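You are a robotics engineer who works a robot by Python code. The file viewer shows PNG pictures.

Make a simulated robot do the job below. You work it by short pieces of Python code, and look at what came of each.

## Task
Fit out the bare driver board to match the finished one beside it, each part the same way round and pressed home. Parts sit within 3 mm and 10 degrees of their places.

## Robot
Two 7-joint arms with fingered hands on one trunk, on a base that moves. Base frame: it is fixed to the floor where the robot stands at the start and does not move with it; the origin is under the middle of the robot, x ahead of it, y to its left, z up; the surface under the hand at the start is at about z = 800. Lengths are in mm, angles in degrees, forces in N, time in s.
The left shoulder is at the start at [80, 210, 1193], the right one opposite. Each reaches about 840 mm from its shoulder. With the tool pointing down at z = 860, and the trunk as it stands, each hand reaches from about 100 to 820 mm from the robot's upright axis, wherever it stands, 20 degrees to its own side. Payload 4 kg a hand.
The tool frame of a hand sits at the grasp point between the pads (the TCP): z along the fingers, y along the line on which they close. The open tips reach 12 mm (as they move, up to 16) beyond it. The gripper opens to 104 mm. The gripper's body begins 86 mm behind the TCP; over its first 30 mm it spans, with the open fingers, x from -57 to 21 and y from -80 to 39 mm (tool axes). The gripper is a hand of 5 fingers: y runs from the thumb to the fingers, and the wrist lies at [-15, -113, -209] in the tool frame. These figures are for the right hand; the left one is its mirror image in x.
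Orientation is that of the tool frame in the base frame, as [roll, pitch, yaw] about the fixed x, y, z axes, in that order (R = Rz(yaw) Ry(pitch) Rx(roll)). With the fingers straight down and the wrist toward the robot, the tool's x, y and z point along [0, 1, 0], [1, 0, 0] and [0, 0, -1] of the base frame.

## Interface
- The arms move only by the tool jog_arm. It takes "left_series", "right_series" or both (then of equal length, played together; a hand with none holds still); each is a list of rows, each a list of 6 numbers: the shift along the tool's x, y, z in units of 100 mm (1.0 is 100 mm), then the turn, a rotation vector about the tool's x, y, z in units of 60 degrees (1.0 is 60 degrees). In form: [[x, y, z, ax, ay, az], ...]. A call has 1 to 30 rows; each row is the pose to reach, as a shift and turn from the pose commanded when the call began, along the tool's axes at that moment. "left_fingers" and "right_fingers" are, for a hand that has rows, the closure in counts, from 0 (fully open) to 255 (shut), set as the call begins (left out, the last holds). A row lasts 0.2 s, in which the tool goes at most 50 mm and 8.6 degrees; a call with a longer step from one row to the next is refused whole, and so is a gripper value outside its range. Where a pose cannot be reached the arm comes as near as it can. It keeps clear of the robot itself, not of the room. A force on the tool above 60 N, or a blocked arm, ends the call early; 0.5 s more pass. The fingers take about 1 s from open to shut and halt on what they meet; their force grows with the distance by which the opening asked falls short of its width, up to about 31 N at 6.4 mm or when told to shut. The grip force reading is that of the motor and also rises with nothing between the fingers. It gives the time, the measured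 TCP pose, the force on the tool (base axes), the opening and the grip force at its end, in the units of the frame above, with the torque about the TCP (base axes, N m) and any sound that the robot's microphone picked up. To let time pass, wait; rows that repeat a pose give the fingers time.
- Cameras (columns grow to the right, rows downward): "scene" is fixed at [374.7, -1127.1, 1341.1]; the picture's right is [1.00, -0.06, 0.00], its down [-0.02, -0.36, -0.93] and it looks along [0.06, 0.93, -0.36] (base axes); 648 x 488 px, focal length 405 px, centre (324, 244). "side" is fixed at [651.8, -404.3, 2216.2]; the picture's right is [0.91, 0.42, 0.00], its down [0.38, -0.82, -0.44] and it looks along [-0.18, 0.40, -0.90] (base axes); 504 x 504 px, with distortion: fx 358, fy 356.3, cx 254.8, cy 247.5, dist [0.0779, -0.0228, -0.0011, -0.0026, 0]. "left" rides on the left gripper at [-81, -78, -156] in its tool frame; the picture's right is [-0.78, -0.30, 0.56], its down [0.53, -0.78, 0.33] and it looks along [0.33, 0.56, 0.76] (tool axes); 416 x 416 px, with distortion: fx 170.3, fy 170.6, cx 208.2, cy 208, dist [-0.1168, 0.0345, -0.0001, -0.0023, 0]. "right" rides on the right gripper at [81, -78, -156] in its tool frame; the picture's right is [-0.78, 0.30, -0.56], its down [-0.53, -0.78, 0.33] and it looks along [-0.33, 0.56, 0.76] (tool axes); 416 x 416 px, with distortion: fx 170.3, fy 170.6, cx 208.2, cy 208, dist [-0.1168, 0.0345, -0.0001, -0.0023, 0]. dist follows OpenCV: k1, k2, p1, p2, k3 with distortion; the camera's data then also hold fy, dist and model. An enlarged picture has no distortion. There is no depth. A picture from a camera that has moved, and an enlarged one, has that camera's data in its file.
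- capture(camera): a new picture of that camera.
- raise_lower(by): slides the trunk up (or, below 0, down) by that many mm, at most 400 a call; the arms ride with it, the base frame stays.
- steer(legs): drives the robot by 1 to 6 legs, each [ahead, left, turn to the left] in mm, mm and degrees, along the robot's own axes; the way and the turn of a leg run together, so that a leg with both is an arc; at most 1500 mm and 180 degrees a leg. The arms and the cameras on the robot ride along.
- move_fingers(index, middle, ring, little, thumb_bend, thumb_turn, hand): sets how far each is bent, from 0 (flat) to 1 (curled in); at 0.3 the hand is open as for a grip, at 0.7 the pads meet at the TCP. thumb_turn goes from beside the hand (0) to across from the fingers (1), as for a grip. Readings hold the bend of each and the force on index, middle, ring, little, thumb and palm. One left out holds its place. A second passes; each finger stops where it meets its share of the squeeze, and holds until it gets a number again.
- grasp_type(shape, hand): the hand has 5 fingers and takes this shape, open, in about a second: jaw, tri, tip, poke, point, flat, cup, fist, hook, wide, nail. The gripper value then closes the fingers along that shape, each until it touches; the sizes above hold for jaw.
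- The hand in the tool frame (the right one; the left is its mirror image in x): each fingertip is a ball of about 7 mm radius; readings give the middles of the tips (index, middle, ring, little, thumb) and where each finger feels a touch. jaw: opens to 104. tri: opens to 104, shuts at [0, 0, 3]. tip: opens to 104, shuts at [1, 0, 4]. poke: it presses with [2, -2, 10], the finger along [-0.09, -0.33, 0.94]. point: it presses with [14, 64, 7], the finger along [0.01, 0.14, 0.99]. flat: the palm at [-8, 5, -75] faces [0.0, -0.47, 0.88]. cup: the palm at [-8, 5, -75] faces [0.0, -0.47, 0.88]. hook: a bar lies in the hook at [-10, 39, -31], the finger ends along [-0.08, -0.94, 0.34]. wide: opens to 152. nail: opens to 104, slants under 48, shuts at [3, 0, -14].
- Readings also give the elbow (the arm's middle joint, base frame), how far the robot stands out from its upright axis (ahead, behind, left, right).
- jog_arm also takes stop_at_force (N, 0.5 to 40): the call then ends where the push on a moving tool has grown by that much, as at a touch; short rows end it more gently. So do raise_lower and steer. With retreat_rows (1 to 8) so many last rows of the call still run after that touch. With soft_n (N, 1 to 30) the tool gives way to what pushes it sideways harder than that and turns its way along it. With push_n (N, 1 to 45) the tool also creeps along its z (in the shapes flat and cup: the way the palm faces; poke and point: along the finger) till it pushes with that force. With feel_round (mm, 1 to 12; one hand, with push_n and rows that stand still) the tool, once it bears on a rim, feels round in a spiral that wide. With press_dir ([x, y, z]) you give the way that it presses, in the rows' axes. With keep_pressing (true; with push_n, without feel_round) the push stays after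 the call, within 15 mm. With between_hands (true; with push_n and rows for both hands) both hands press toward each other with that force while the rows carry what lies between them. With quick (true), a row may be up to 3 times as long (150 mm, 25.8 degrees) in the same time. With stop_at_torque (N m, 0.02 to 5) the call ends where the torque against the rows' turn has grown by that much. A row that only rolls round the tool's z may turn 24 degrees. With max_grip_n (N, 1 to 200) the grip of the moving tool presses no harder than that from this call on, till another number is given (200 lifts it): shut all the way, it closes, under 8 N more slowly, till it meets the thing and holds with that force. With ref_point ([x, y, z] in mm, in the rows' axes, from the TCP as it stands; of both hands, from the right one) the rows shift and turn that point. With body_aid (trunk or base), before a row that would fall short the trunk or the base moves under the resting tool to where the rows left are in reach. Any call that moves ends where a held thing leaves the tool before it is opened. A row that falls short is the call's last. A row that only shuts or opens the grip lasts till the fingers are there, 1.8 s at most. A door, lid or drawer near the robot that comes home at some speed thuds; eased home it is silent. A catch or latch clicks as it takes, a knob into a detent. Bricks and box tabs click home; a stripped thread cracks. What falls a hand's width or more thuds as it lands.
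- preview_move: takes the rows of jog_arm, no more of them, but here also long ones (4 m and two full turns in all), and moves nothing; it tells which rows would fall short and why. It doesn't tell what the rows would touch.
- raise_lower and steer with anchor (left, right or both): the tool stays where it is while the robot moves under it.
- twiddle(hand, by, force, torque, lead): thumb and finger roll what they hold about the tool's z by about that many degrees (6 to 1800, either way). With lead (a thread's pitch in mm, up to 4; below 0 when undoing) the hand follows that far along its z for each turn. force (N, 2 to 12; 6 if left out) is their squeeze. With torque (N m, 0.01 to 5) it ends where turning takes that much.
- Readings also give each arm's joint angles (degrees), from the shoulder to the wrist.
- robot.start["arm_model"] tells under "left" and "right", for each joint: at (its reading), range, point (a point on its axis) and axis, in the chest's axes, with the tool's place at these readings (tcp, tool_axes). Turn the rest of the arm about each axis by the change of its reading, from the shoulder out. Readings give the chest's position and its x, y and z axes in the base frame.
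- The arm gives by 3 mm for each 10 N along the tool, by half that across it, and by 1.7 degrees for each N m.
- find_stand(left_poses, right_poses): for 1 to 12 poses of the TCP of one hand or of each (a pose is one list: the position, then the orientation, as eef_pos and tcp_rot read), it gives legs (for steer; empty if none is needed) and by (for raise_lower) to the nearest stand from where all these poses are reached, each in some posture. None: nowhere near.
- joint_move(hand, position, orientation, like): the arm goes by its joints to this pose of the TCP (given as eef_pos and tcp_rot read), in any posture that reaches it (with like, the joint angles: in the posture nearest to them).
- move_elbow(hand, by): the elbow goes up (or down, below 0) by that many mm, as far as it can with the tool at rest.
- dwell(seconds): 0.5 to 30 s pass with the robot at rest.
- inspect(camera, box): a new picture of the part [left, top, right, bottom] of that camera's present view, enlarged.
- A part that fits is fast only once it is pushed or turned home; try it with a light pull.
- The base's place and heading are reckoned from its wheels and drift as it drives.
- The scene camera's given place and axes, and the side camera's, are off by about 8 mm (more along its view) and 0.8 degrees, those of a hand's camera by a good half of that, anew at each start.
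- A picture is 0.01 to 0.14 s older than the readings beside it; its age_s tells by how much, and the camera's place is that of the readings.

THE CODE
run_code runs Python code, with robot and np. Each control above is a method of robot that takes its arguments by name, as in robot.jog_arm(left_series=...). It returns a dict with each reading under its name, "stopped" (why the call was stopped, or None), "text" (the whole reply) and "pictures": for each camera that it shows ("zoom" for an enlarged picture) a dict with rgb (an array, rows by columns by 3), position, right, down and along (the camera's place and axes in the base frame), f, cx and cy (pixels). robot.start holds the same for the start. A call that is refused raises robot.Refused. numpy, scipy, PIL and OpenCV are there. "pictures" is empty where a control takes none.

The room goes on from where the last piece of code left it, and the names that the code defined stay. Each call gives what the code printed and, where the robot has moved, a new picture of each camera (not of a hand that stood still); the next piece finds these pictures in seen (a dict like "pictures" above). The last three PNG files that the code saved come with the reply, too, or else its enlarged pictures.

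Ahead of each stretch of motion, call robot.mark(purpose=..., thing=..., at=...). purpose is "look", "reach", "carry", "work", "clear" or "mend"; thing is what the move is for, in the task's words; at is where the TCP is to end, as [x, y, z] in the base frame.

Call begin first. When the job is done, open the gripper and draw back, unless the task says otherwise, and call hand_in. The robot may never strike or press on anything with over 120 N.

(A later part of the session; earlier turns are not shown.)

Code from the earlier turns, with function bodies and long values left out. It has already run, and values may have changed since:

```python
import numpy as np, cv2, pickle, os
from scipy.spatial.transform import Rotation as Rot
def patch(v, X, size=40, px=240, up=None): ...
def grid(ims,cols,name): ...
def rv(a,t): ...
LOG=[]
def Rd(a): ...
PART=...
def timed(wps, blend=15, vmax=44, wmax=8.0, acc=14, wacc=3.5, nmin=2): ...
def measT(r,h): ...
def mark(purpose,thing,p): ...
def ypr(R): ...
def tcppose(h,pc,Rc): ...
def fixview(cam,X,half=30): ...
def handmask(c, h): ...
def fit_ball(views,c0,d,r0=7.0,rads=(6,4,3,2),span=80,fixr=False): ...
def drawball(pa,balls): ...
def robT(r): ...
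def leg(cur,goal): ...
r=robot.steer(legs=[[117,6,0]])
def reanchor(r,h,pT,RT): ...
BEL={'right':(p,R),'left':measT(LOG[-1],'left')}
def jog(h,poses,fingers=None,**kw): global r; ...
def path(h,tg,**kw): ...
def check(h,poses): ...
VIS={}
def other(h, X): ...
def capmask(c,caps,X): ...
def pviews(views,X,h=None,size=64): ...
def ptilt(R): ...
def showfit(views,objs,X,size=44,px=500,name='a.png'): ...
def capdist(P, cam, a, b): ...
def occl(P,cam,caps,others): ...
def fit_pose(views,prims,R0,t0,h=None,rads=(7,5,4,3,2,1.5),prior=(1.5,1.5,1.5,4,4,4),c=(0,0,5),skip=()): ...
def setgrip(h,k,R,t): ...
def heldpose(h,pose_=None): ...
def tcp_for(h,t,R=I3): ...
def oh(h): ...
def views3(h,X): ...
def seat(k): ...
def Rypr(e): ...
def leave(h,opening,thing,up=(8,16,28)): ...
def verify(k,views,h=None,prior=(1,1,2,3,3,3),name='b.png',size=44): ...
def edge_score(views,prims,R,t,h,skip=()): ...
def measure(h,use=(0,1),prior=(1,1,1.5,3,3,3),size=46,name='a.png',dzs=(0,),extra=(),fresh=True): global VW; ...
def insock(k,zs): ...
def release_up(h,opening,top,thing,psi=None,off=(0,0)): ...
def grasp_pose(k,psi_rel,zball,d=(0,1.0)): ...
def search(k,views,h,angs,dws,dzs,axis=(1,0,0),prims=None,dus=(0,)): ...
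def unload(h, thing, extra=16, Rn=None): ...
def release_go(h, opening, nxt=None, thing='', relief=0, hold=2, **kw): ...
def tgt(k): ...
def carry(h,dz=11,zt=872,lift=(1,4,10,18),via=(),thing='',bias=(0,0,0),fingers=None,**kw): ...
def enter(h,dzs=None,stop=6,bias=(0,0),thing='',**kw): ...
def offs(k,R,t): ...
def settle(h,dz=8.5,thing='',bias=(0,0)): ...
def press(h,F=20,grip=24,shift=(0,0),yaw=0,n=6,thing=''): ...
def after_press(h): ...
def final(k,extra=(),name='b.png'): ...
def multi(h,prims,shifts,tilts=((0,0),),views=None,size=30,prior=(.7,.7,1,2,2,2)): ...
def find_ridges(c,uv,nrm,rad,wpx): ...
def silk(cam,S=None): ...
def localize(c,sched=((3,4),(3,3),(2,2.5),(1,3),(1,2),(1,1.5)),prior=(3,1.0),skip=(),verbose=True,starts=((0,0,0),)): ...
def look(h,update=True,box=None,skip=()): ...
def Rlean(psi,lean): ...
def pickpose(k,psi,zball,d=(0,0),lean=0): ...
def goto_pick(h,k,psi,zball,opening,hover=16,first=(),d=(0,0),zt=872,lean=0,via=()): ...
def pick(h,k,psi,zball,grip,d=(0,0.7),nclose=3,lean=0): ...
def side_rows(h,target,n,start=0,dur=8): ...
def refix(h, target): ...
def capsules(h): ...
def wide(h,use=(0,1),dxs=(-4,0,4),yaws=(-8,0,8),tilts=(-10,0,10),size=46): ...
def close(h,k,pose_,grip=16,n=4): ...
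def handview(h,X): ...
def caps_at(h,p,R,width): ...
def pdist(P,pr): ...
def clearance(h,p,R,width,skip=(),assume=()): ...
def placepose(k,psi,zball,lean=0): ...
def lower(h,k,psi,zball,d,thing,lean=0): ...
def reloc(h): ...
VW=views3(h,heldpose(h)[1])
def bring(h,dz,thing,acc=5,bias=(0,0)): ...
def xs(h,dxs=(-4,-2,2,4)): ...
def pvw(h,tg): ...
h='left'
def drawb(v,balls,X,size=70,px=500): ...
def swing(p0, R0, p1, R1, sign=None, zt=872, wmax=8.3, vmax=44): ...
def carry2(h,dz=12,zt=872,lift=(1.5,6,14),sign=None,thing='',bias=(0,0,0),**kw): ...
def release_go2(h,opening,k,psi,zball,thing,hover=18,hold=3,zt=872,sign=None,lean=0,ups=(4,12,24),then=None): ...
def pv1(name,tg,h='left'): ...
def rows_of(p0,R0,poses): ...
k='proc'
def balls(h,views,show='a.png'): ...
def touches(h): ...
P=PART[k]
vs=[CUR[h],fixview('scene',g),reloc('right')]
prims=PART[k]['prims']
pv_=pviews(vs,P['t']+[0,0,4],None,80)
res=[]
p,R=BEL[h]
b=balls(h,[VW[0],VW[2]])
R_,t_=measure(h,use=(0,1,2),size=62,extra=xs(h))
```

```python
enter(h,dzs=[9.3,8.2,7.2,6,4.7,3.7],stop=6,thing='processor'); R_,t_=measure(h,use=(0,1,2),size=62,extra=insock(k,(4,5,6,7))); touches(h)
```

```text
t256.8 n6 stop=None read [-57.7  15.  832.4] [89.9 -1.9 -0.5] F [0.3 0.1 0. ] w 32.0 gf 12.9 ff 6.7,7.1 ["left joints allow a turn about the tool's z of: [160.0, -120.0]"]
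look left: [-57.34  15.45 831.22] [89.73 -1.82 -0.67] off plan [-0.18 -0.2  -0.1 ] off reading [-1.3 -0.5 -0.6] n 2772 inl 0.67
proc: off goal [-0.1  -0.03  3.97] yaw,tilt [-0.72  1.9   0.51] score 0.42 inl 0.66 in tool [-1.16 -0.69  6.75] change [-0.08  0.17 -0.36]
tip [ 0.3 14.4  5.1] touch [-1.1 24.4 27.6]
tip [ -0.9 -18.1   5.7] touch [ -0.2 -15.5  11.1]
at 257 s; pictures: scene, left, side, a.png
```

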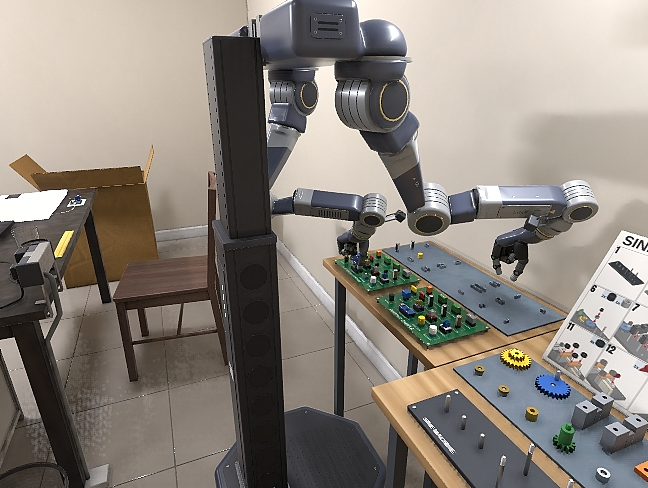

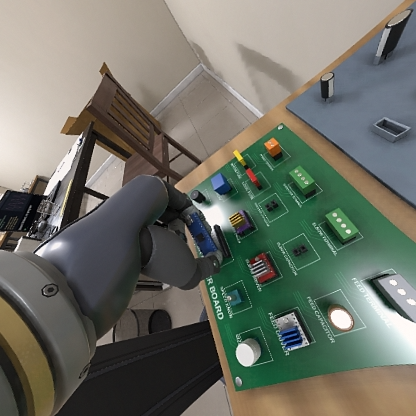

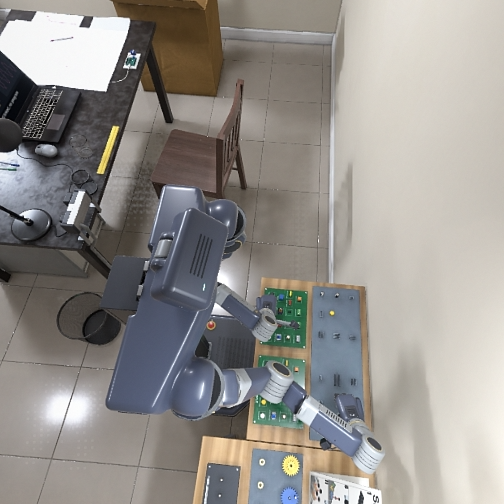

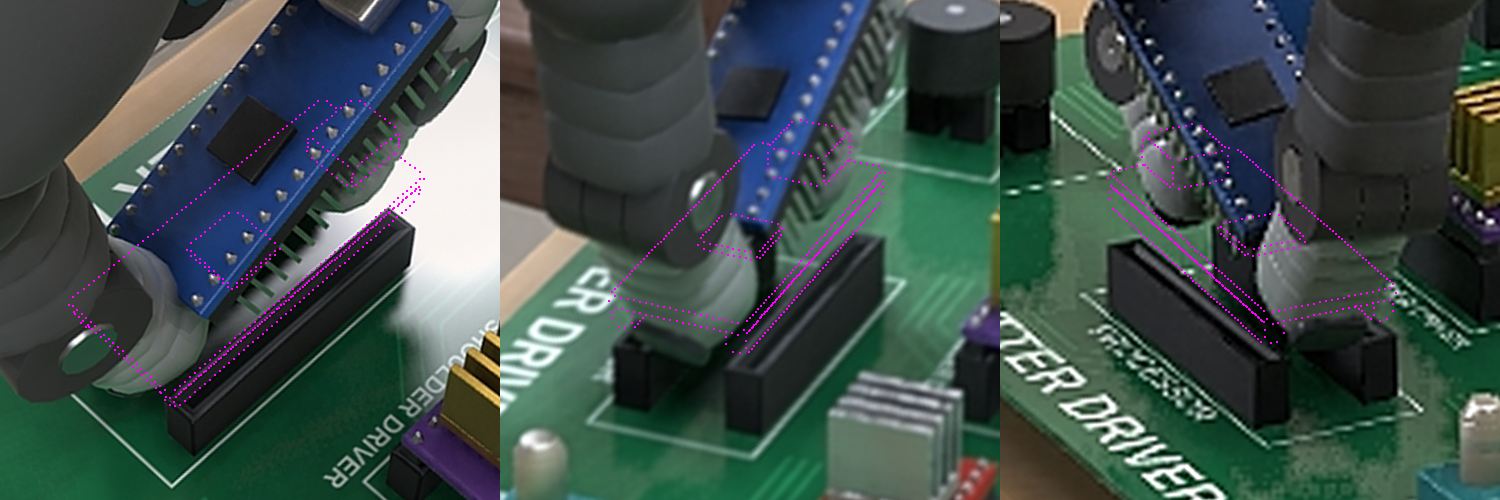

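```python
print(LOG[-1]['left_fingertips'],LOG[-1]['left_touch'],LOG[-1]['left_bend'],LOG[-1]['left_finger forces'],LOG[-1].get('heard'))
G=PART[k]['goal']; prims=PART[k]['full']; X=G+[0,4,18]; pv_=pviews(VW,X,None,90); res=[]
for pit in(20,23,26,29):
  for dw in(3,5,7):
    for dz in(17,19,21):
      R,t,inl,sd=fit_pose(pv_,prims,rv([1,0,0],np.radians(pit)),G+[0,dw,dz],h,rads=(7,5,3,2),prior=(2,2,2,5,5,5)); res.append((edge_score(pv_,prims,R,t,h),R,t))
res.sort(key=lambda a:-a[0])
for s,R,t in res[:4]: print(round(s,2),(t-G).round(2),ptilt(R).round(1))
s,R,t=res[0]; setgrip(h,k,R,t); touches(h); showfit(VW,[(prims,R,t)],X,80,600)
```

```text
[[-1.7, 13.7, 1.6], [9.1, -1.3, -59.6], [24.9, -4.7, -65.6], [37.2, -5.6, -69.5], [-0.2, -18.8, 1.0]] [[-0.8, 23.7, -20.9], [7.9, 24.1, -23.5], None, None, [-1.1, -16.2, -4.3]] [0.67, 1.0, 1.0, 1.0, 0.58, 1.0] [6.7, 2.7, 0.0, 0.0, 7.1, 0.1] None
0.56 [ 0.47  2.67 22.04] [-4.2 27.5 -9.5]
0.5 [-0.26  6.   21.86] [ 0.9 26.2  1.3]
0.49 [-0.29  6.02 21.82] [ 1.1 26.2  1.7]
0.49 [-0.31  6.04 21.8 ] [ 1.1 26.4  1.9]
tip [ -2.5   4.4 -16.2] touch [-1.3 23.2 -0.4]
tip [ -1.9 -24.6  -1.3] touch [ -0.5 -19.9   2.1]
at 257 s; pictures: a.png
```

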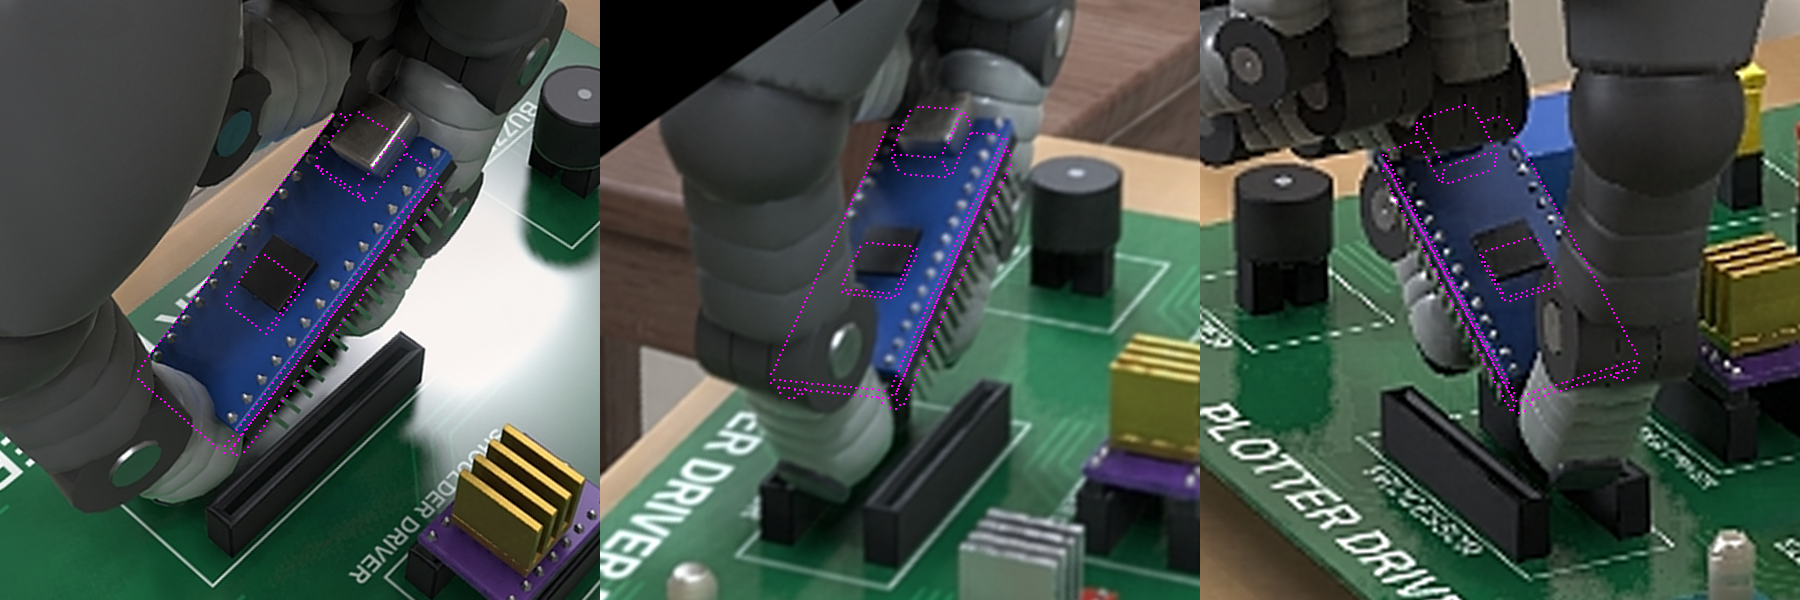

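```python
res=[]
for pit in(26,28,30):
  for dw in(4.5,5.5,6.5):
    for dz in(22,23,24):
     for yaw,ro in((-4,-8),(-1,-4),(-6,-12)):
      R0=Rot.from_rotvec(np.radians([pit,ro,0])).as_matrix()@Rd(yaw)
      R,t,inl,sd=fit_pose(pv_,PART[k]['prims'],R0,G+[0.5,dw,dz],h,rads=(4,3,2,1.5),prior=(2,2,2,5,5,5)); res.append((edge_score(pv_,PART[k]['prims'],R,t,h),R,t))
res.sort(key=lambda a:-a[0])
for s,R,t in res[:4]: print(round(s,2),(t-G).round(2),ptilt(R).round(1))
s,R,t=res[0]; setgrip(h,k,R,t); touches(h)
pinrows=[('box',sg*7.55,0,-7,0,0.6,36.2) for sg in(-1,1)]
showfit(VW,[(prims+pinrows,R,t)],X,70,600)
print('axes',R.round(3)); print('pin tips',[(t+R@[sx*7.55,sy*18,-7]-G).round(1) for sy in(-1,1) for sx in(-1,1)]); print('pcb corners',[(t+R@[sx*8.9,sy*21.85,3.7]-G).round(1) for sy in(-1,1) for sx in(-1,1)])
p,Rt=VIS[h]; print('tips',[(p+Rt@np.array(LOG[-1]['left_fingertips'][i])-G).round(1) for i in(0,4,1)])
```

```text
0.69 [ 0.48  5.3  23.46] [-4.3 27.2 -9.8]
0.69 [ 0.46  5.32 23.42] [-4.2 27.1 -9.7]
0.69 [ 0.44  5.34 23.39] [-4.3 27.2 -9.7]
0.69 [ 0.45  5.36 23.42] [-4.4 27.4 -9.8]
tip [ -2.6   1.4 -16.2] touch [-1.3 20.2 -0.3]
tip [ -1.9 -27.6  -1.5] touch [ -0.5 -22.9   2. ]
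axes [[ 0.988  0.003 -0.156]
 [-0.075  0.886 -0.457]
 [ 0.137  0.463  0.876]]
pin tips [array([-5.9, -6.9,  8. ]), array([ 9., -8., 10.]), array([-5.8, 25. , 24.6]), array([ 9.1, 23.9, 26.7])]
pcb corners [array([ -8.9, -15.1,  15.4]), array([  8.6, -16.4,  17.8]), array([-8.8, 23.6, 35.6]), array([ 8.8, 22.3, 38. ])]
tips [array([ 0.4, 14.2,  9.6]), array([ -1.2, -18.3,   9.1]), array([-11.1,  -2.7,  70.1])]
at 257 s; pictures: a.png
```

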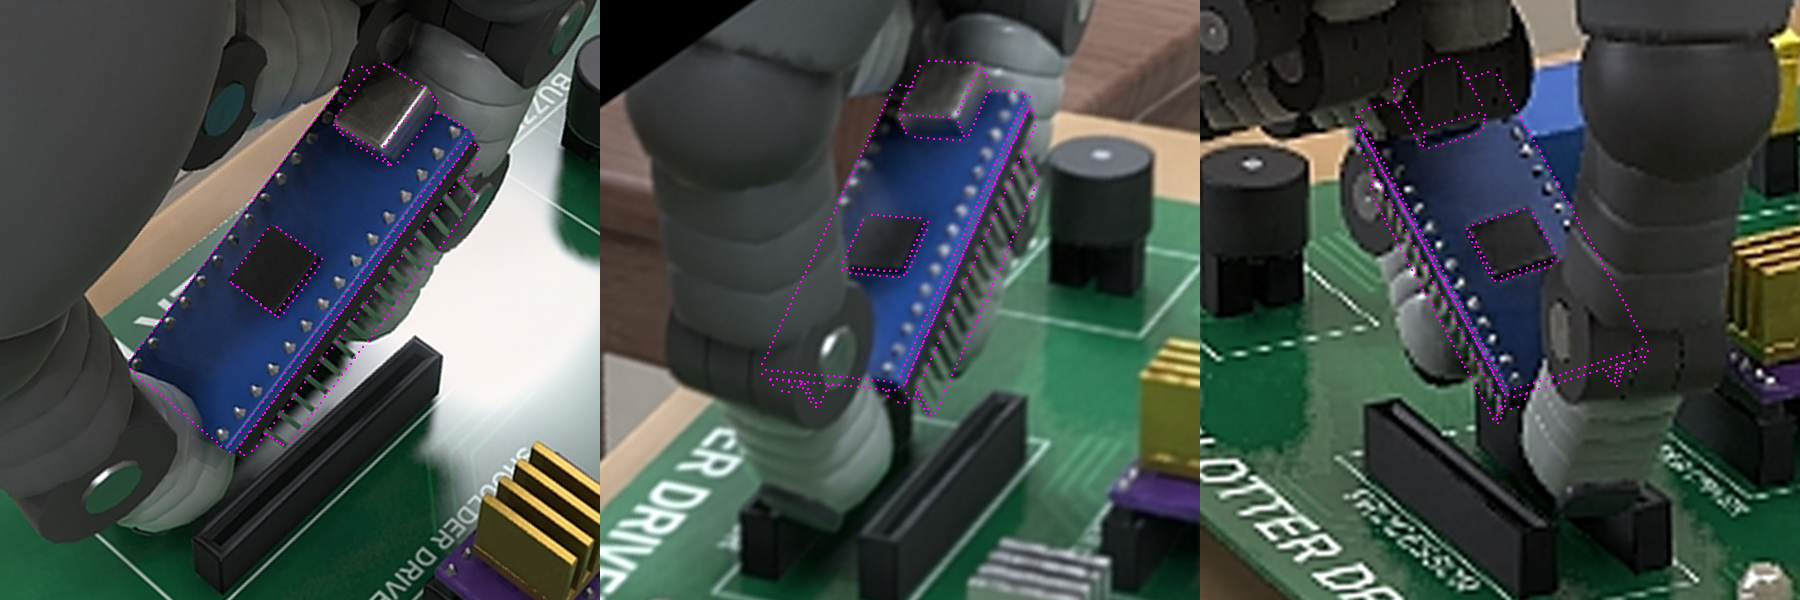

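```python
def lowend(pitch,roll,A):
    Rp=rv([1,0,0],np.radians(pitch))@rv([0,1,0],np.radians(roll)); tp=G+np.array(A,float)-Rp@[0,-18,-7]; return tcp_for(h,tp,Rp)
def report():
    R,t=heldpose(h); p,Rt=VIS[h]
    print('pin tips',[(t+R@[sx*7.55,sy*18,-7]-G).round(1) for sy in(-1,1) for sx in(-1,1)]); print('finger tips',[(p+Rt@np.array(LOG[-1]['left_fingertips'][i])-G).round(1) for i in(0,4)])
for A in([0.2,-15.5,8.5],[0.2,-15.5,3.8]):
    p,Rt=lowend(35,-5,A); print(p.round(1),ypr(Rt).round(1),[(p+Rt@np.array(LOG[-1]['left_fingertips'][i])-G).round(1) for i in(0,4)])
tg_=lowend(35,-5,[0.2,-15.5,8.0])
ps=timed([BEL[h],tg_],acc=6,nmin=4); check(h,ps+[lowend(35,-5,[0.2,-15.5,3.0])]); print(len(ps),[round(float((q[0]+q[1]@np.array(LOG[-1]['left_fingertips'][4])-G)[2]),1) for q in ps])
mark('mend','processor',ps[-1][0]); jog(h,ps); look(h); print(r['left_fingertips'],r['left_touch'],r['left_finger forces'])
def mproc(extra=(),show=True,size=70):
    global VW
    R0,t0=heldpose(h); VW=views3(h,t0); pv_=pviews(VW,t0,None,95); res=[]
    for Ra,ta in [(R0,t0)]+list(extra):
      for dy in(-1.5,0,1.5):
        R,t,inl,sd=fit_pose(pv_,PART[k]['prims'],Ra,ta+Ra@[0,dy,0],h,rads=(6,4,3,2,1.5),prior=(2,2,2,5,5,5)); res.append((edge_score(pv_,PART[k]['prims'],R,t,h),R,t))
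    res.sort(key=lambda a:-a[0])
    for s,R,t in res[:2]: print(round(s,2),(t-G).round(2),'pitch',round(np.degrees(np.arcsin(R[2,1])),1),'roll',round(np.degrees(np.arcsin(R[2,0])),1),'yaw',round(np.degrees(np.arctan2(-R[0,1],R[1,1])),1))
    s,R,t=res[0]; setgrip(h,k,R,t); report(); showfit(VW,[(PART[k]['full'],R,t)],t,size,600); return R,t
mproc();
```

```text
[-58.8   7.  831.9] [91.6 -9.3  2.5] [array([-1.6,  5.8, 12. ]), array([ -2.1, -26.4,   7.4])]
[-58.8   7.  827.2] [91.6 -9.3  2.5] [array([-1.6,  5.8,  7.3]), array([ -2.1, -26.4,   2.7])]
6 [9.1, 8.7, 8.0, 7.4, 7.0, 6.9]
t259.2 n6 stop=None read [-59.9   5.2 833.8] [92.  -9.   2.5] F [-0.1  0.1 -0.1] w 24.6 gf 12.1 ff 10.1,11.1 ["left joints allow a turn about the tool's z of: [240.0, 0.0]"]
look left: [-59.43   7.54 831.71] [91.77 -8.8   2.33] off plan [-0.61  0.54  0.31] off reading [-1.2  1.3 -1.5] n 2740 inl 0.67
[[-1.5, 12.7, 2.2], [9.3, -2.8, -58.3], [24.9, -4.7, -65.6], [37.2, -5.6, -69.5], [-1.5, -19.1, 2.3]] [[-1.1, 22.4, -21.9], [7.4, 22.9, -24.2], None, None, [-0.5, -15.5, -3.7]] [10.1, 2.5, 0.0, 0.0, 11.1, 0.1]
0.65 [-1.23 -3.83 23.74] pitch 38.2 roll 5.6 yaw -0.0
0.6 [-0.94 -4.32 24.05] pitch 36.9 roll 7.6 yaw 1.0
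pin tips [array([ -7.9, -13.1,   6.4]), array([  7.1, -14.3,   7.9]), array([-7.9, 15.2, 28.7]), array([ 7.1, 14. , 30.1])]
finger tips [array([-2.4,  5.5, 10.9]), array([ -1.4, -25.9,   6. ])]
at 259 s; pictures: scene, left, side, a.png
```

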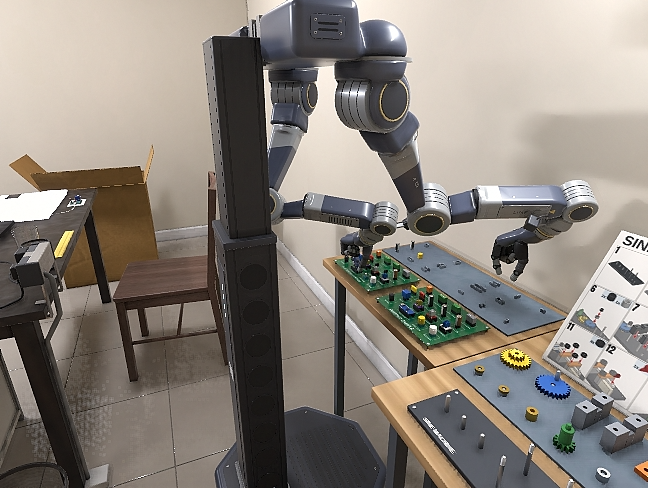

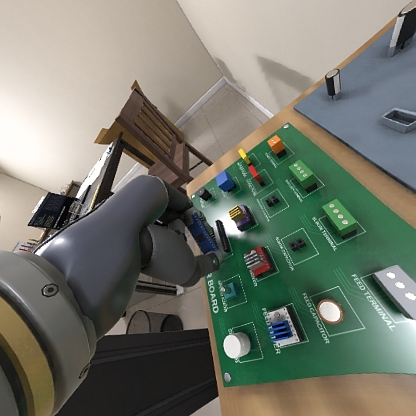

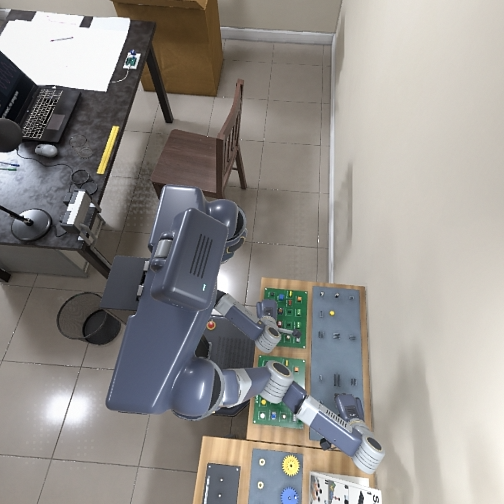

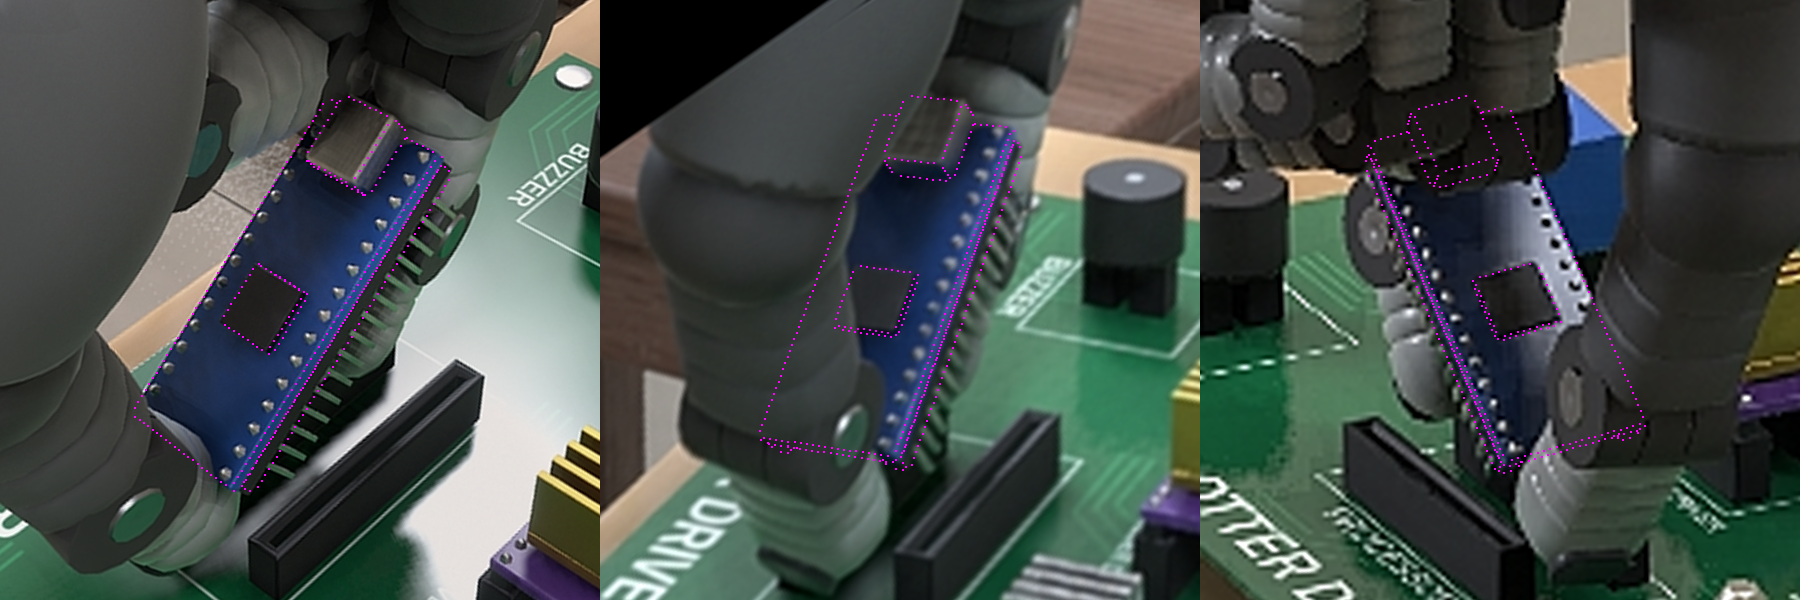

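```python
p,R=BEL[h]; tg_=p+[0.4,-1.2,-4.3]; mark('mend','processor',tg_)
jog(h,[(p+[0.3,-0.9,-1.2],R),(p+[0.4,-1.2,-2.8],R),(tg_,R)],stop_at_force=3); look(h); print(r['left_fingertips'],r['left_touch'],r['left_finger forces'],r['left_bend']); mproc();
```

```text
t260.3 n3 stop=None read [-60.1   3.2 827.8] [92.  -9.   2.5] F [ 0.3  0.2 -0.8] w 23.9 gf 11.7 ff 11.2,11.6 ["left joints allow a turn about the tool's z of: [240.0, 0.0]"]
look left: [-58.47   5.64 827.42] [91.76 -8.78  2.33] off plan [ 0.56 -0.69  0.01] off reading [-0.1  1.4  0.2] n 2693 inl 0.67
[[-1.0, 13.9, 2.0], [9.3, -2.8, -58.3], [24.9, -4.7, -65.6], [37.2, -5.6, -69.5], [-2.6, -19.3, 3.1]] [[0.4, 23.7, -21.0], [9.0, 22.7, -24.2], None, None, [-1.4, -15.2, -4.5]] [11.2, 4.3, 0.1, 0.0, 11.6, 0.0] [0.66, 1.0, 1.0, 1.0, 0.61, 1.0]
0.65 [-0.39 -5.63 19.42] pitch 38.3 roll 5.7 yaw 1.5
0.65 [-0.4  -5.63 19.42] pitch 38.3 roll 5.7 yaw 1.5
pin tips [array([ -6.8, -15. ,   2.1]), array([  8.3, -15.8,   3.6]), array([-7.5, 13.2, 24.4]), array([ 7.5, 12.4, 25.9])]
finger tips [array([-2. ,  4.7,  7. ]), array([  0.6, -27.9,   0.8])]
at 260 s; pictures: scene, left, side, a.png
```

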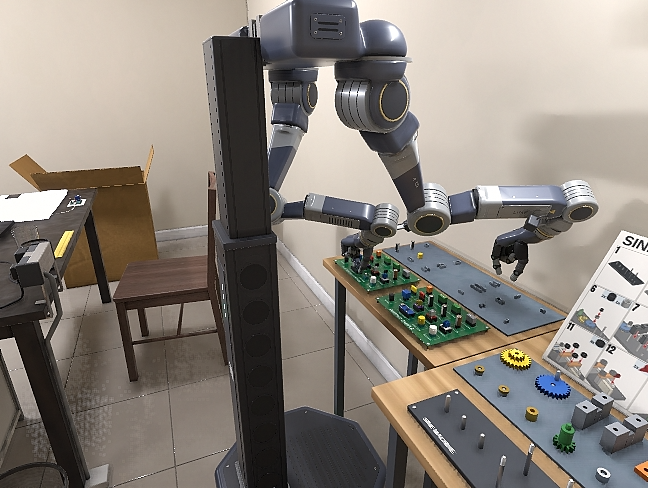

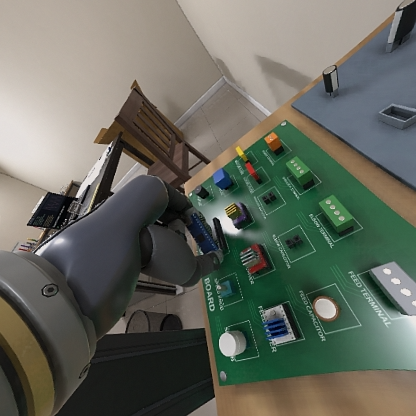

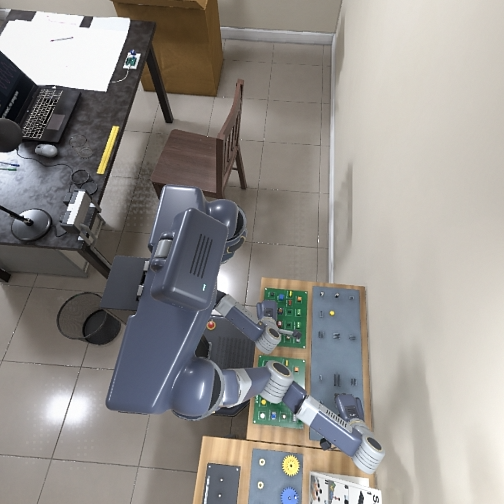

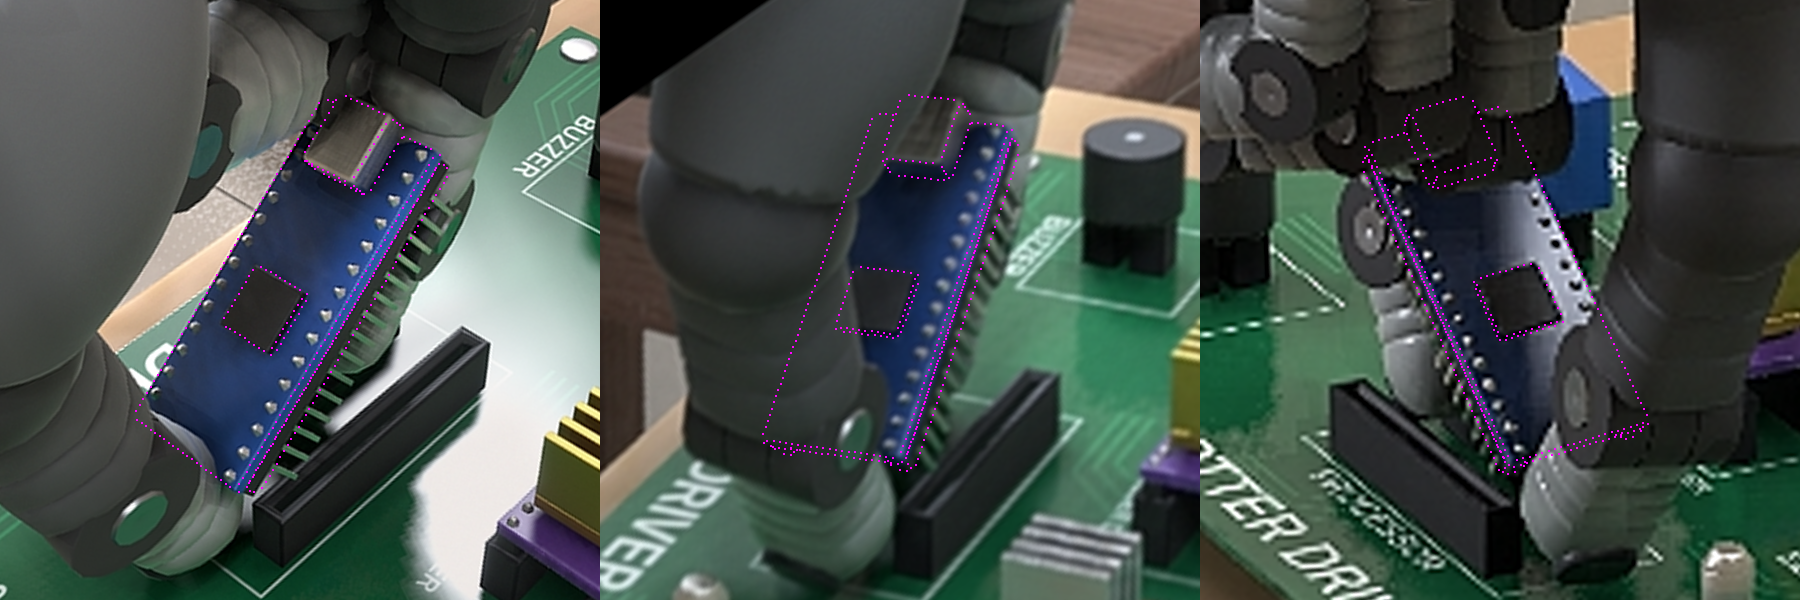

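```python
p,R=BEL[h]; jog(h,[(p+[-0.3,0,0],R)]*3,fingers=255,max_grip_n=3); look(h); print(r['left_fingertips'],r['left_touch'],r['left_finger forces'],r['left_bend']); mproc();
```

```text
t261.4 n3 stop=None read [-60.1   3.1 827.8] [92.  -9.   2.5] F [-0.5  0.2  1. ] w 27.5 gf 3.0 ff 4.4,1.9 ["left joints allow a turn about the tool's z of: [240.0, 0.0]"]
look left: [-58.44   5.48 827.41] [91.76 -8.81  2.34] off plan [ 0.33 -0.17 -0.01] off reading [-0.   1.3  0.2] n 2699 inl 0.66
[[-0.5, 17.9, 2.2], [8.7, -3.3, -55.8], [24.5, -5.6, -64.1], [36.3, -6.6, -67.5], [-0.9, -18.7, 2.0]] [[-0.4, 25.1, -20.9], [8.2, 23.5, -23.6], None, None, [-1.2, -15.0, -4.2]] [4.4, 1.2, 0.1, 0.0, 1.9, 0.1] [0.62, 0.99, 1.0, 1.0, 0.6, 1.0]
0.64 [-0.7  -5.1  19.74] pitch 37.2 roll 5.2 yaw 1.0
0.64 [-0.7  -5.11 19.74] pitch 37.3 roll 5.2 yaw 1.0
pin tips [array([ -7.2, -14.8,   2.6]), array([  7.8, -15.6,   4. ]), array([-7.7, 13.8, 24.4]), array([ 7.3, 13.1, 25.8])]
finger tips [array([-2.6,  8.5,  7.5]), array([ -1.1, -27.7,   2. ])]
at 261 s; pictures: scene, left, side, a.png
```

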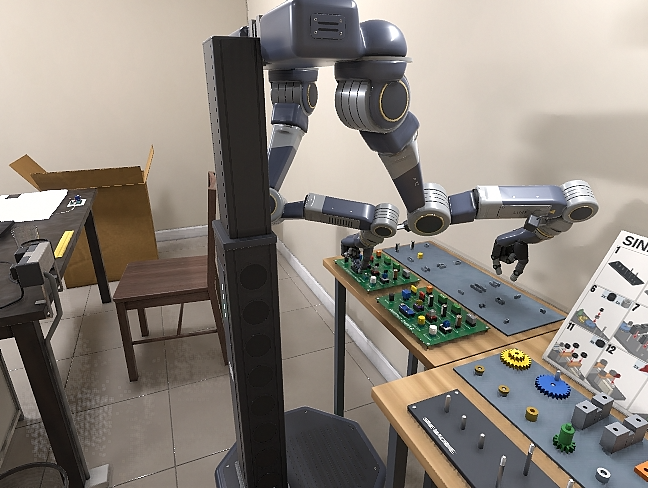

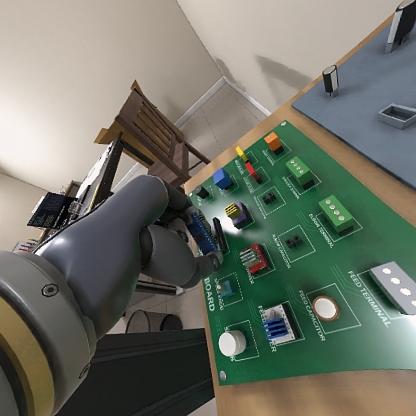

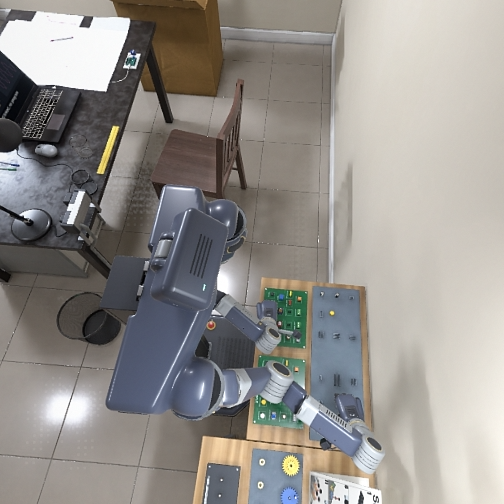

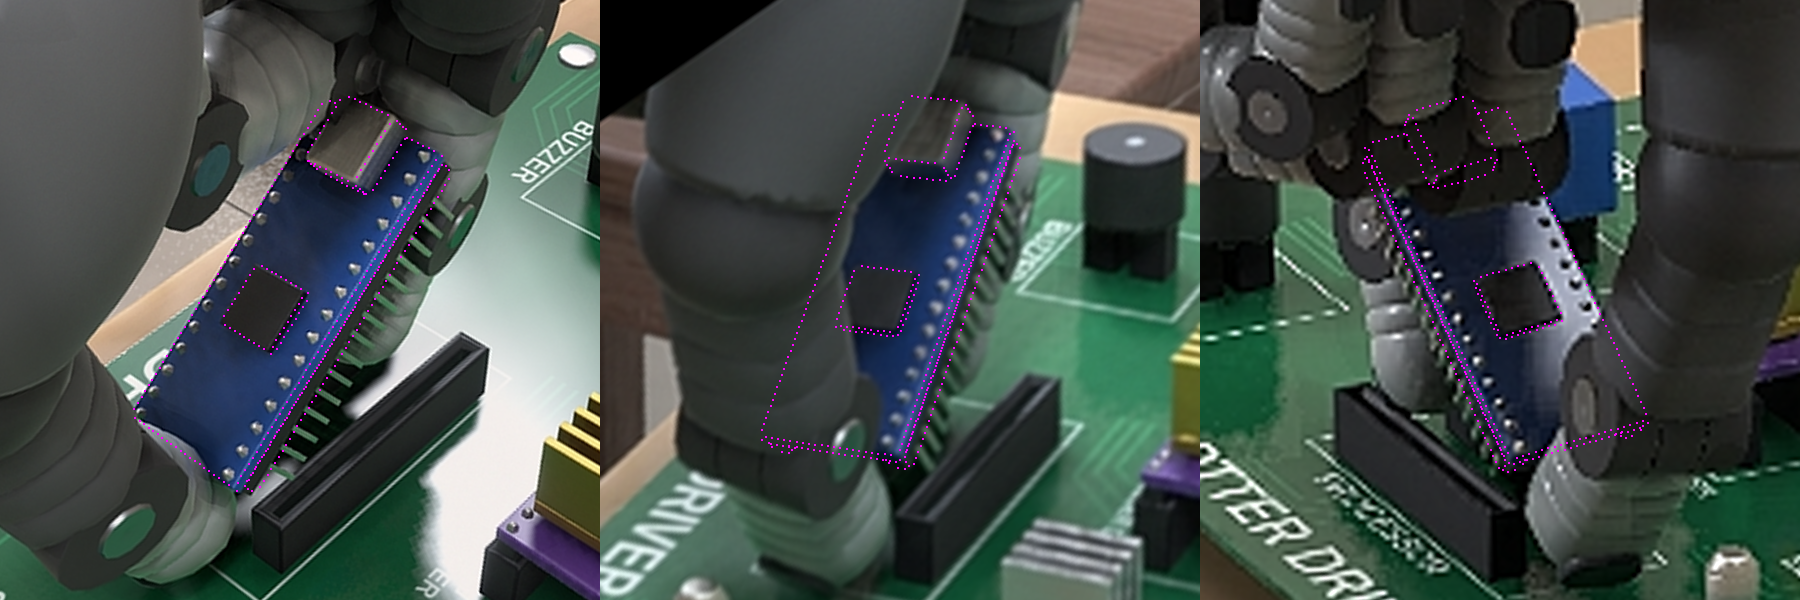

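```python
def fingers_(**kw):
    global r
    r=robot.move_fingers(hand=h,**kw); LOG.append(r); print(r['time'],r['stopped'],r[h+'_fingertips'],r.get(h+'_touch'),r[h+'_finger forces'],r[h+'_bend'],r[h+'_force'],r.get('heard'),r[h+'_shape'])
fingers_(index=0.56,middle=0.93); look(h,update=False)
R0,t0=heldpose(h)
def hinge(pitch,y0=-18,z0=0):
    Rp=rv([1,0,0],np.radians(pitch)); return Rp,G+[0,y0,z0]-Rp@[0,-18,0]
mproc(extra=[hinge(a,y,z) for a in(25,32,38,45) for y,z in((-18,2.5),(-15,2.5),(-18,6))]);
```

```text
262.7 None [[0.4, 21.3, 3.2], [7.5, -4.5, -52.3], [24.5, -5.6, -64.1], [36.3, -6.6, -67.5], [-0.8, -19.9, 3.2]] [None, [7.7, 25.1, -25.8], None, None, None] [0.1, 0.4, 0.0, 0.1, 0.1, 0.0] [0.59, 0.96, 1.0, 1.0, 0.6, 1.0] [-1.1, -0.7, 0.1] None fingers
look left: [-58.45   5.59 827.13] [91.76 -8.78  2.34] off plan [-0.02  0.11 -0.28] off reading [-0.1  1.3  0.1] n 2705 inl 0.65
0.63 [-1.05 -4.07 19.39] pitch 36.8 roll 2.8 yaw 1.2
0.63 [-1.04 -4.08 19.39] pitch 36.7 roll 2.8 yaw 1.3
pin tips [array([ -7.9, -14.2,   2.6]), array([  7.1, -14.4,   3.4]), array([-8.6, 14.7, 24.2]), array([ 6.5, 14.4, 24.9])]
finger tips [array([-3.6, 12.1,  6.7]), array([ -1.2, -28.6,   0.4])]
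at 263 s; pictures: scene, side, a.png
```

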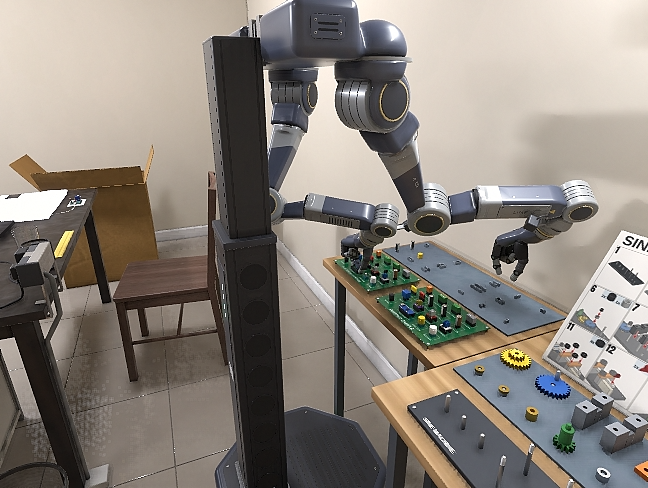

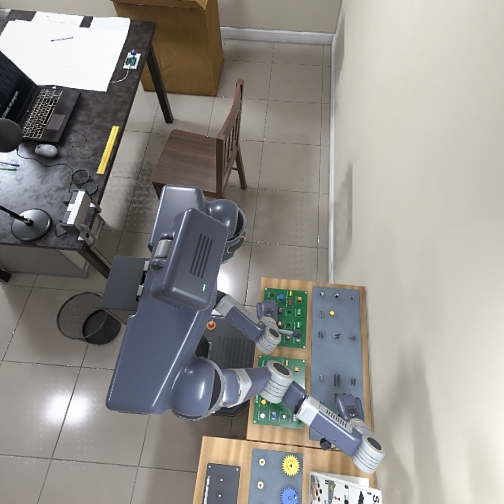

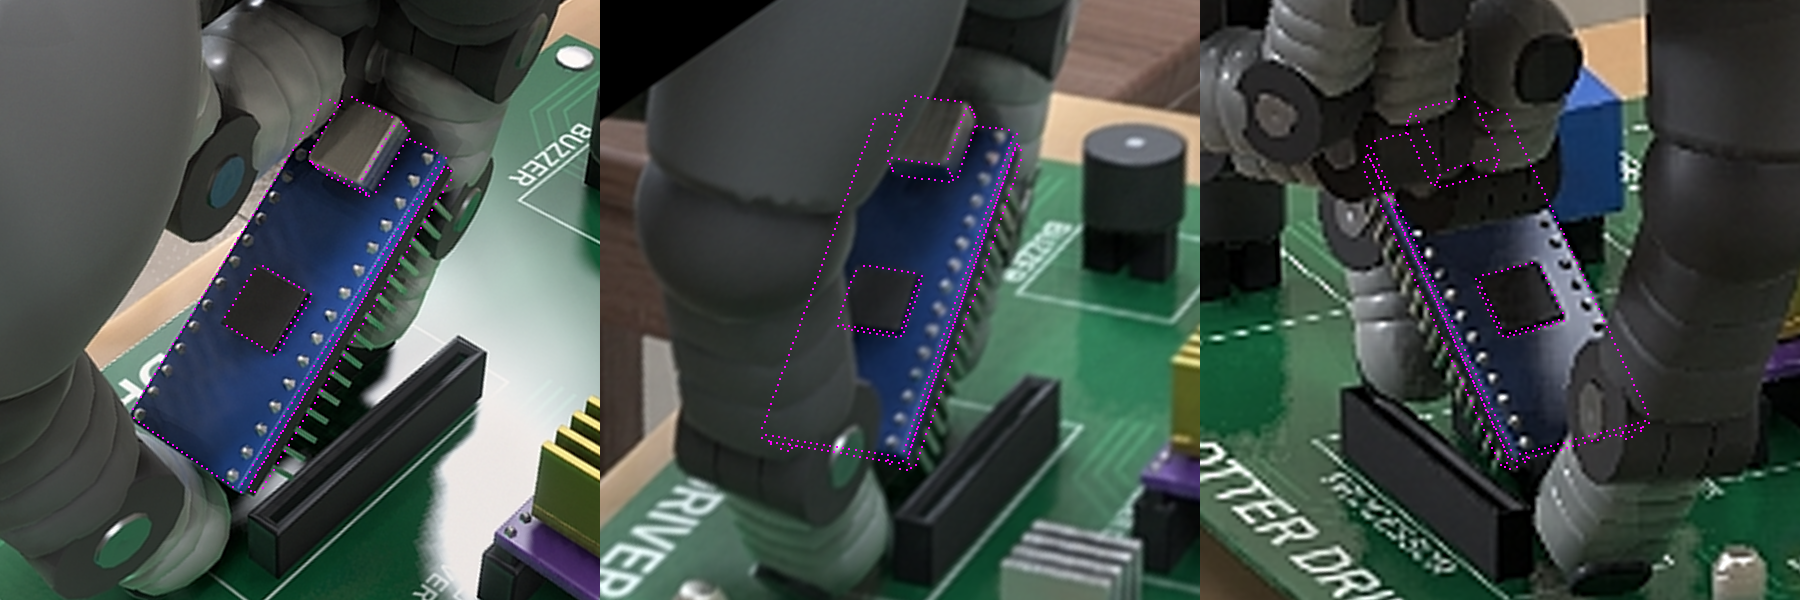

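```python
fingers_(index=0.51,middle=0.88); look(h,update=False)
mproc(extra=[hinge(a,y,z) for a in(25,32,38,45) for y,z in((-18,2.5),(-15,2.5),(-18,6))]);
```

```text
264.1 None [[-2.6, 29.8, 3.5], [8.0, -4.8, -50.5], [24.5, -5.6, -64.1], [36.3, -6.6, -67.5], [-0.8, -19.9, 3.2]] None [0.1, 0.0, 0.0, 0.1, 0.0, 0.0] [0.53, 0.96, 1.0, 1.0, 0.6, 1.0] [0.5, 0.7, 0.0] None fingers
look left: [-58.43   5.59 827.14] [91.76 -8.78  2.33] off plan [ 0.    0.11 -0.27] off reading [-0.1  1.3  0.1] n 2694 inl 0.67
0.43 [-0.45 -0.85 13.32] pitch 26.7 roll -2.1 yaw -0.4
0.43 [-0.38 -0.65 13.11] pitch 28.7 roll -1.9 yaw 0.8
pin tips [array([ -8.4, -13.9,  -0.7]), array([  6.7, -13.7,  -1.3]), array([-8.2, 18.3, 15.5]), array([ 6.9, 18.5, 14.9])]
finger tips [array([-0.9, 20.6,  7.6]), array([ -1.2, -28.6,   0.4])]
at 264 s; pictures: scene, left, side, a.png
```

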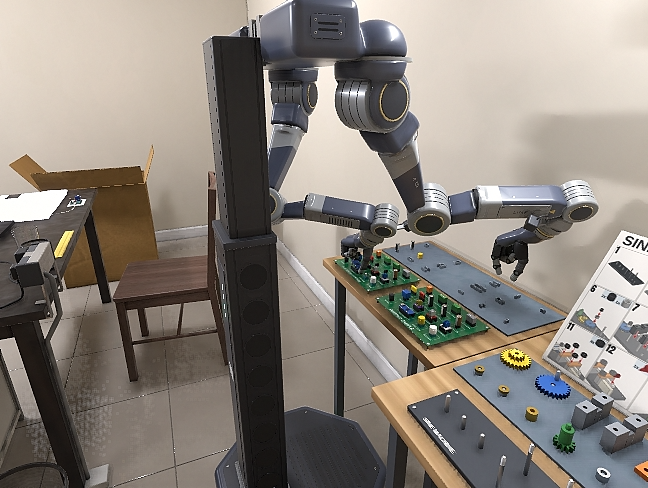

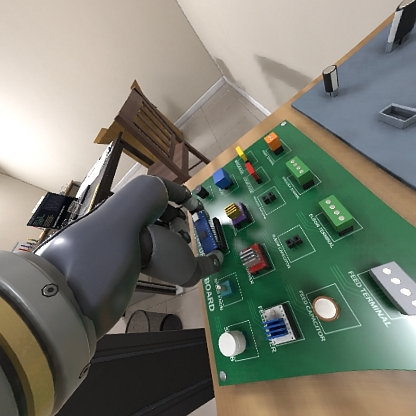

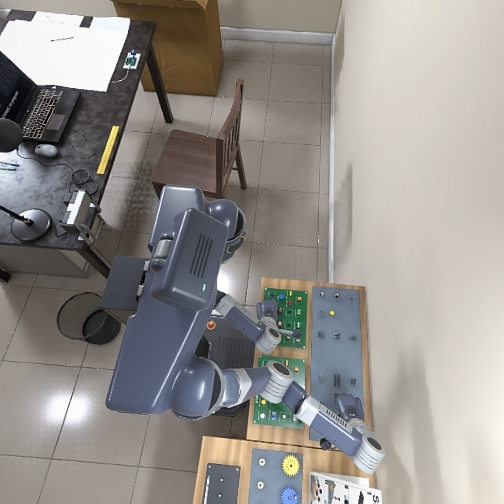

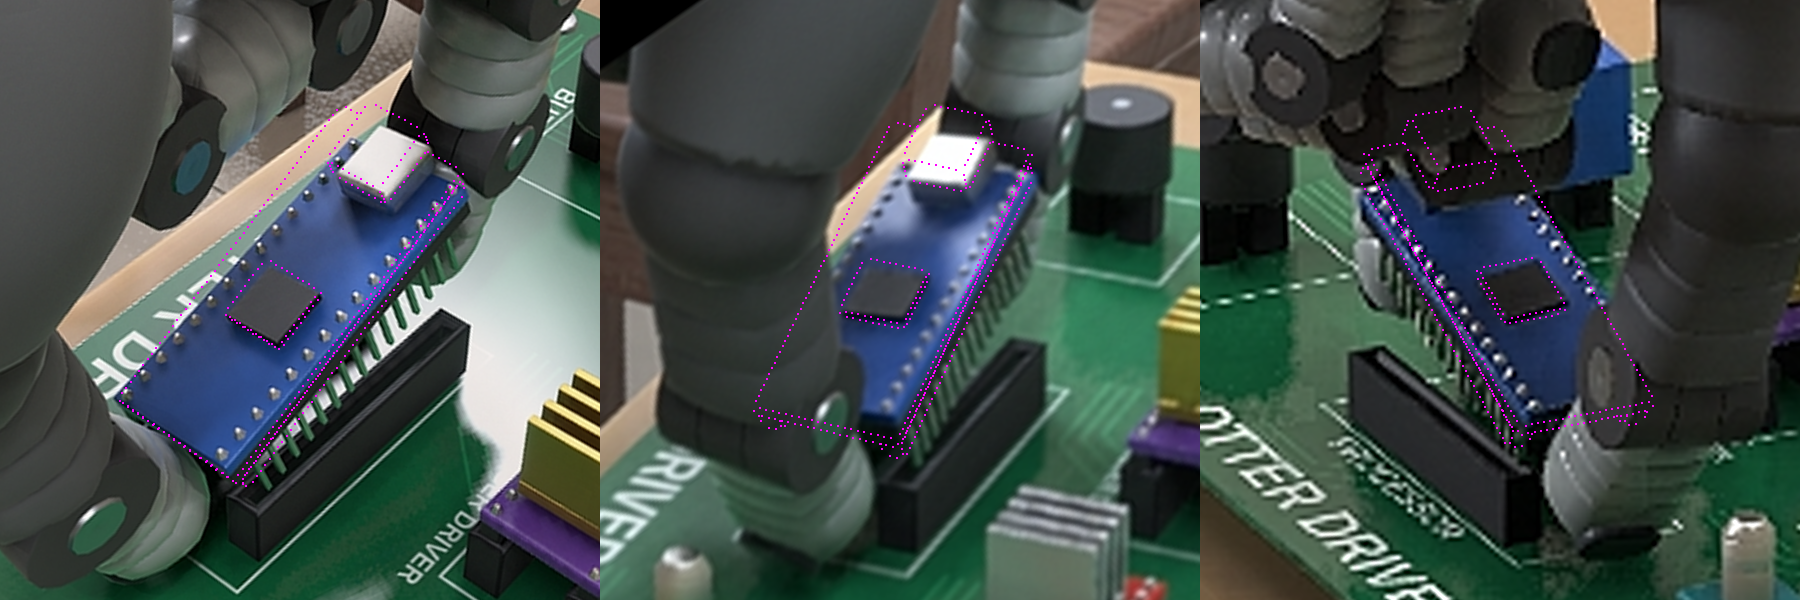

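```python
def tipat(pitch,y,z,roll=0,u=0):
    Rp=rv([1,0,0],np.radians(pitch))@rv([0,1,0],np.radians(roll)); return Rp,G+[u,y,z]-Rp@[0,-18,-7]
mproc(extra=[tipat(a,y,z,ro) for a in(16,19,22) for y in(-17,-14.5) for z in(-1,1) for ro in(0,5)]);
R,t=heldpose(h); X=t+R@[0,-17,-4]; grid([patch(v,X,30,600) for v in VW],3,'b.png')
```

```text
0.74 [ 0.53 -1.36 12.08] pitch 16.3 roll 5.5 yaw 0.1
0.74 [ 0.53 -1.36 12.08] pitch 16.3 roll 5.5 yaw 0.1
pin tips [array([ -6.3, -16.5,  -0.4]), array([  8.8, -16.9,   1.1]), array([-6.3, 18.1,  9.7]), array([ 8.7, 17.7, 11.2])]
finger tips [array([-0.9, 20.6,  7.6]), array([ -1.2, -28.6,   0.4])]
at 264 s; pictures: a.png, b.png
```

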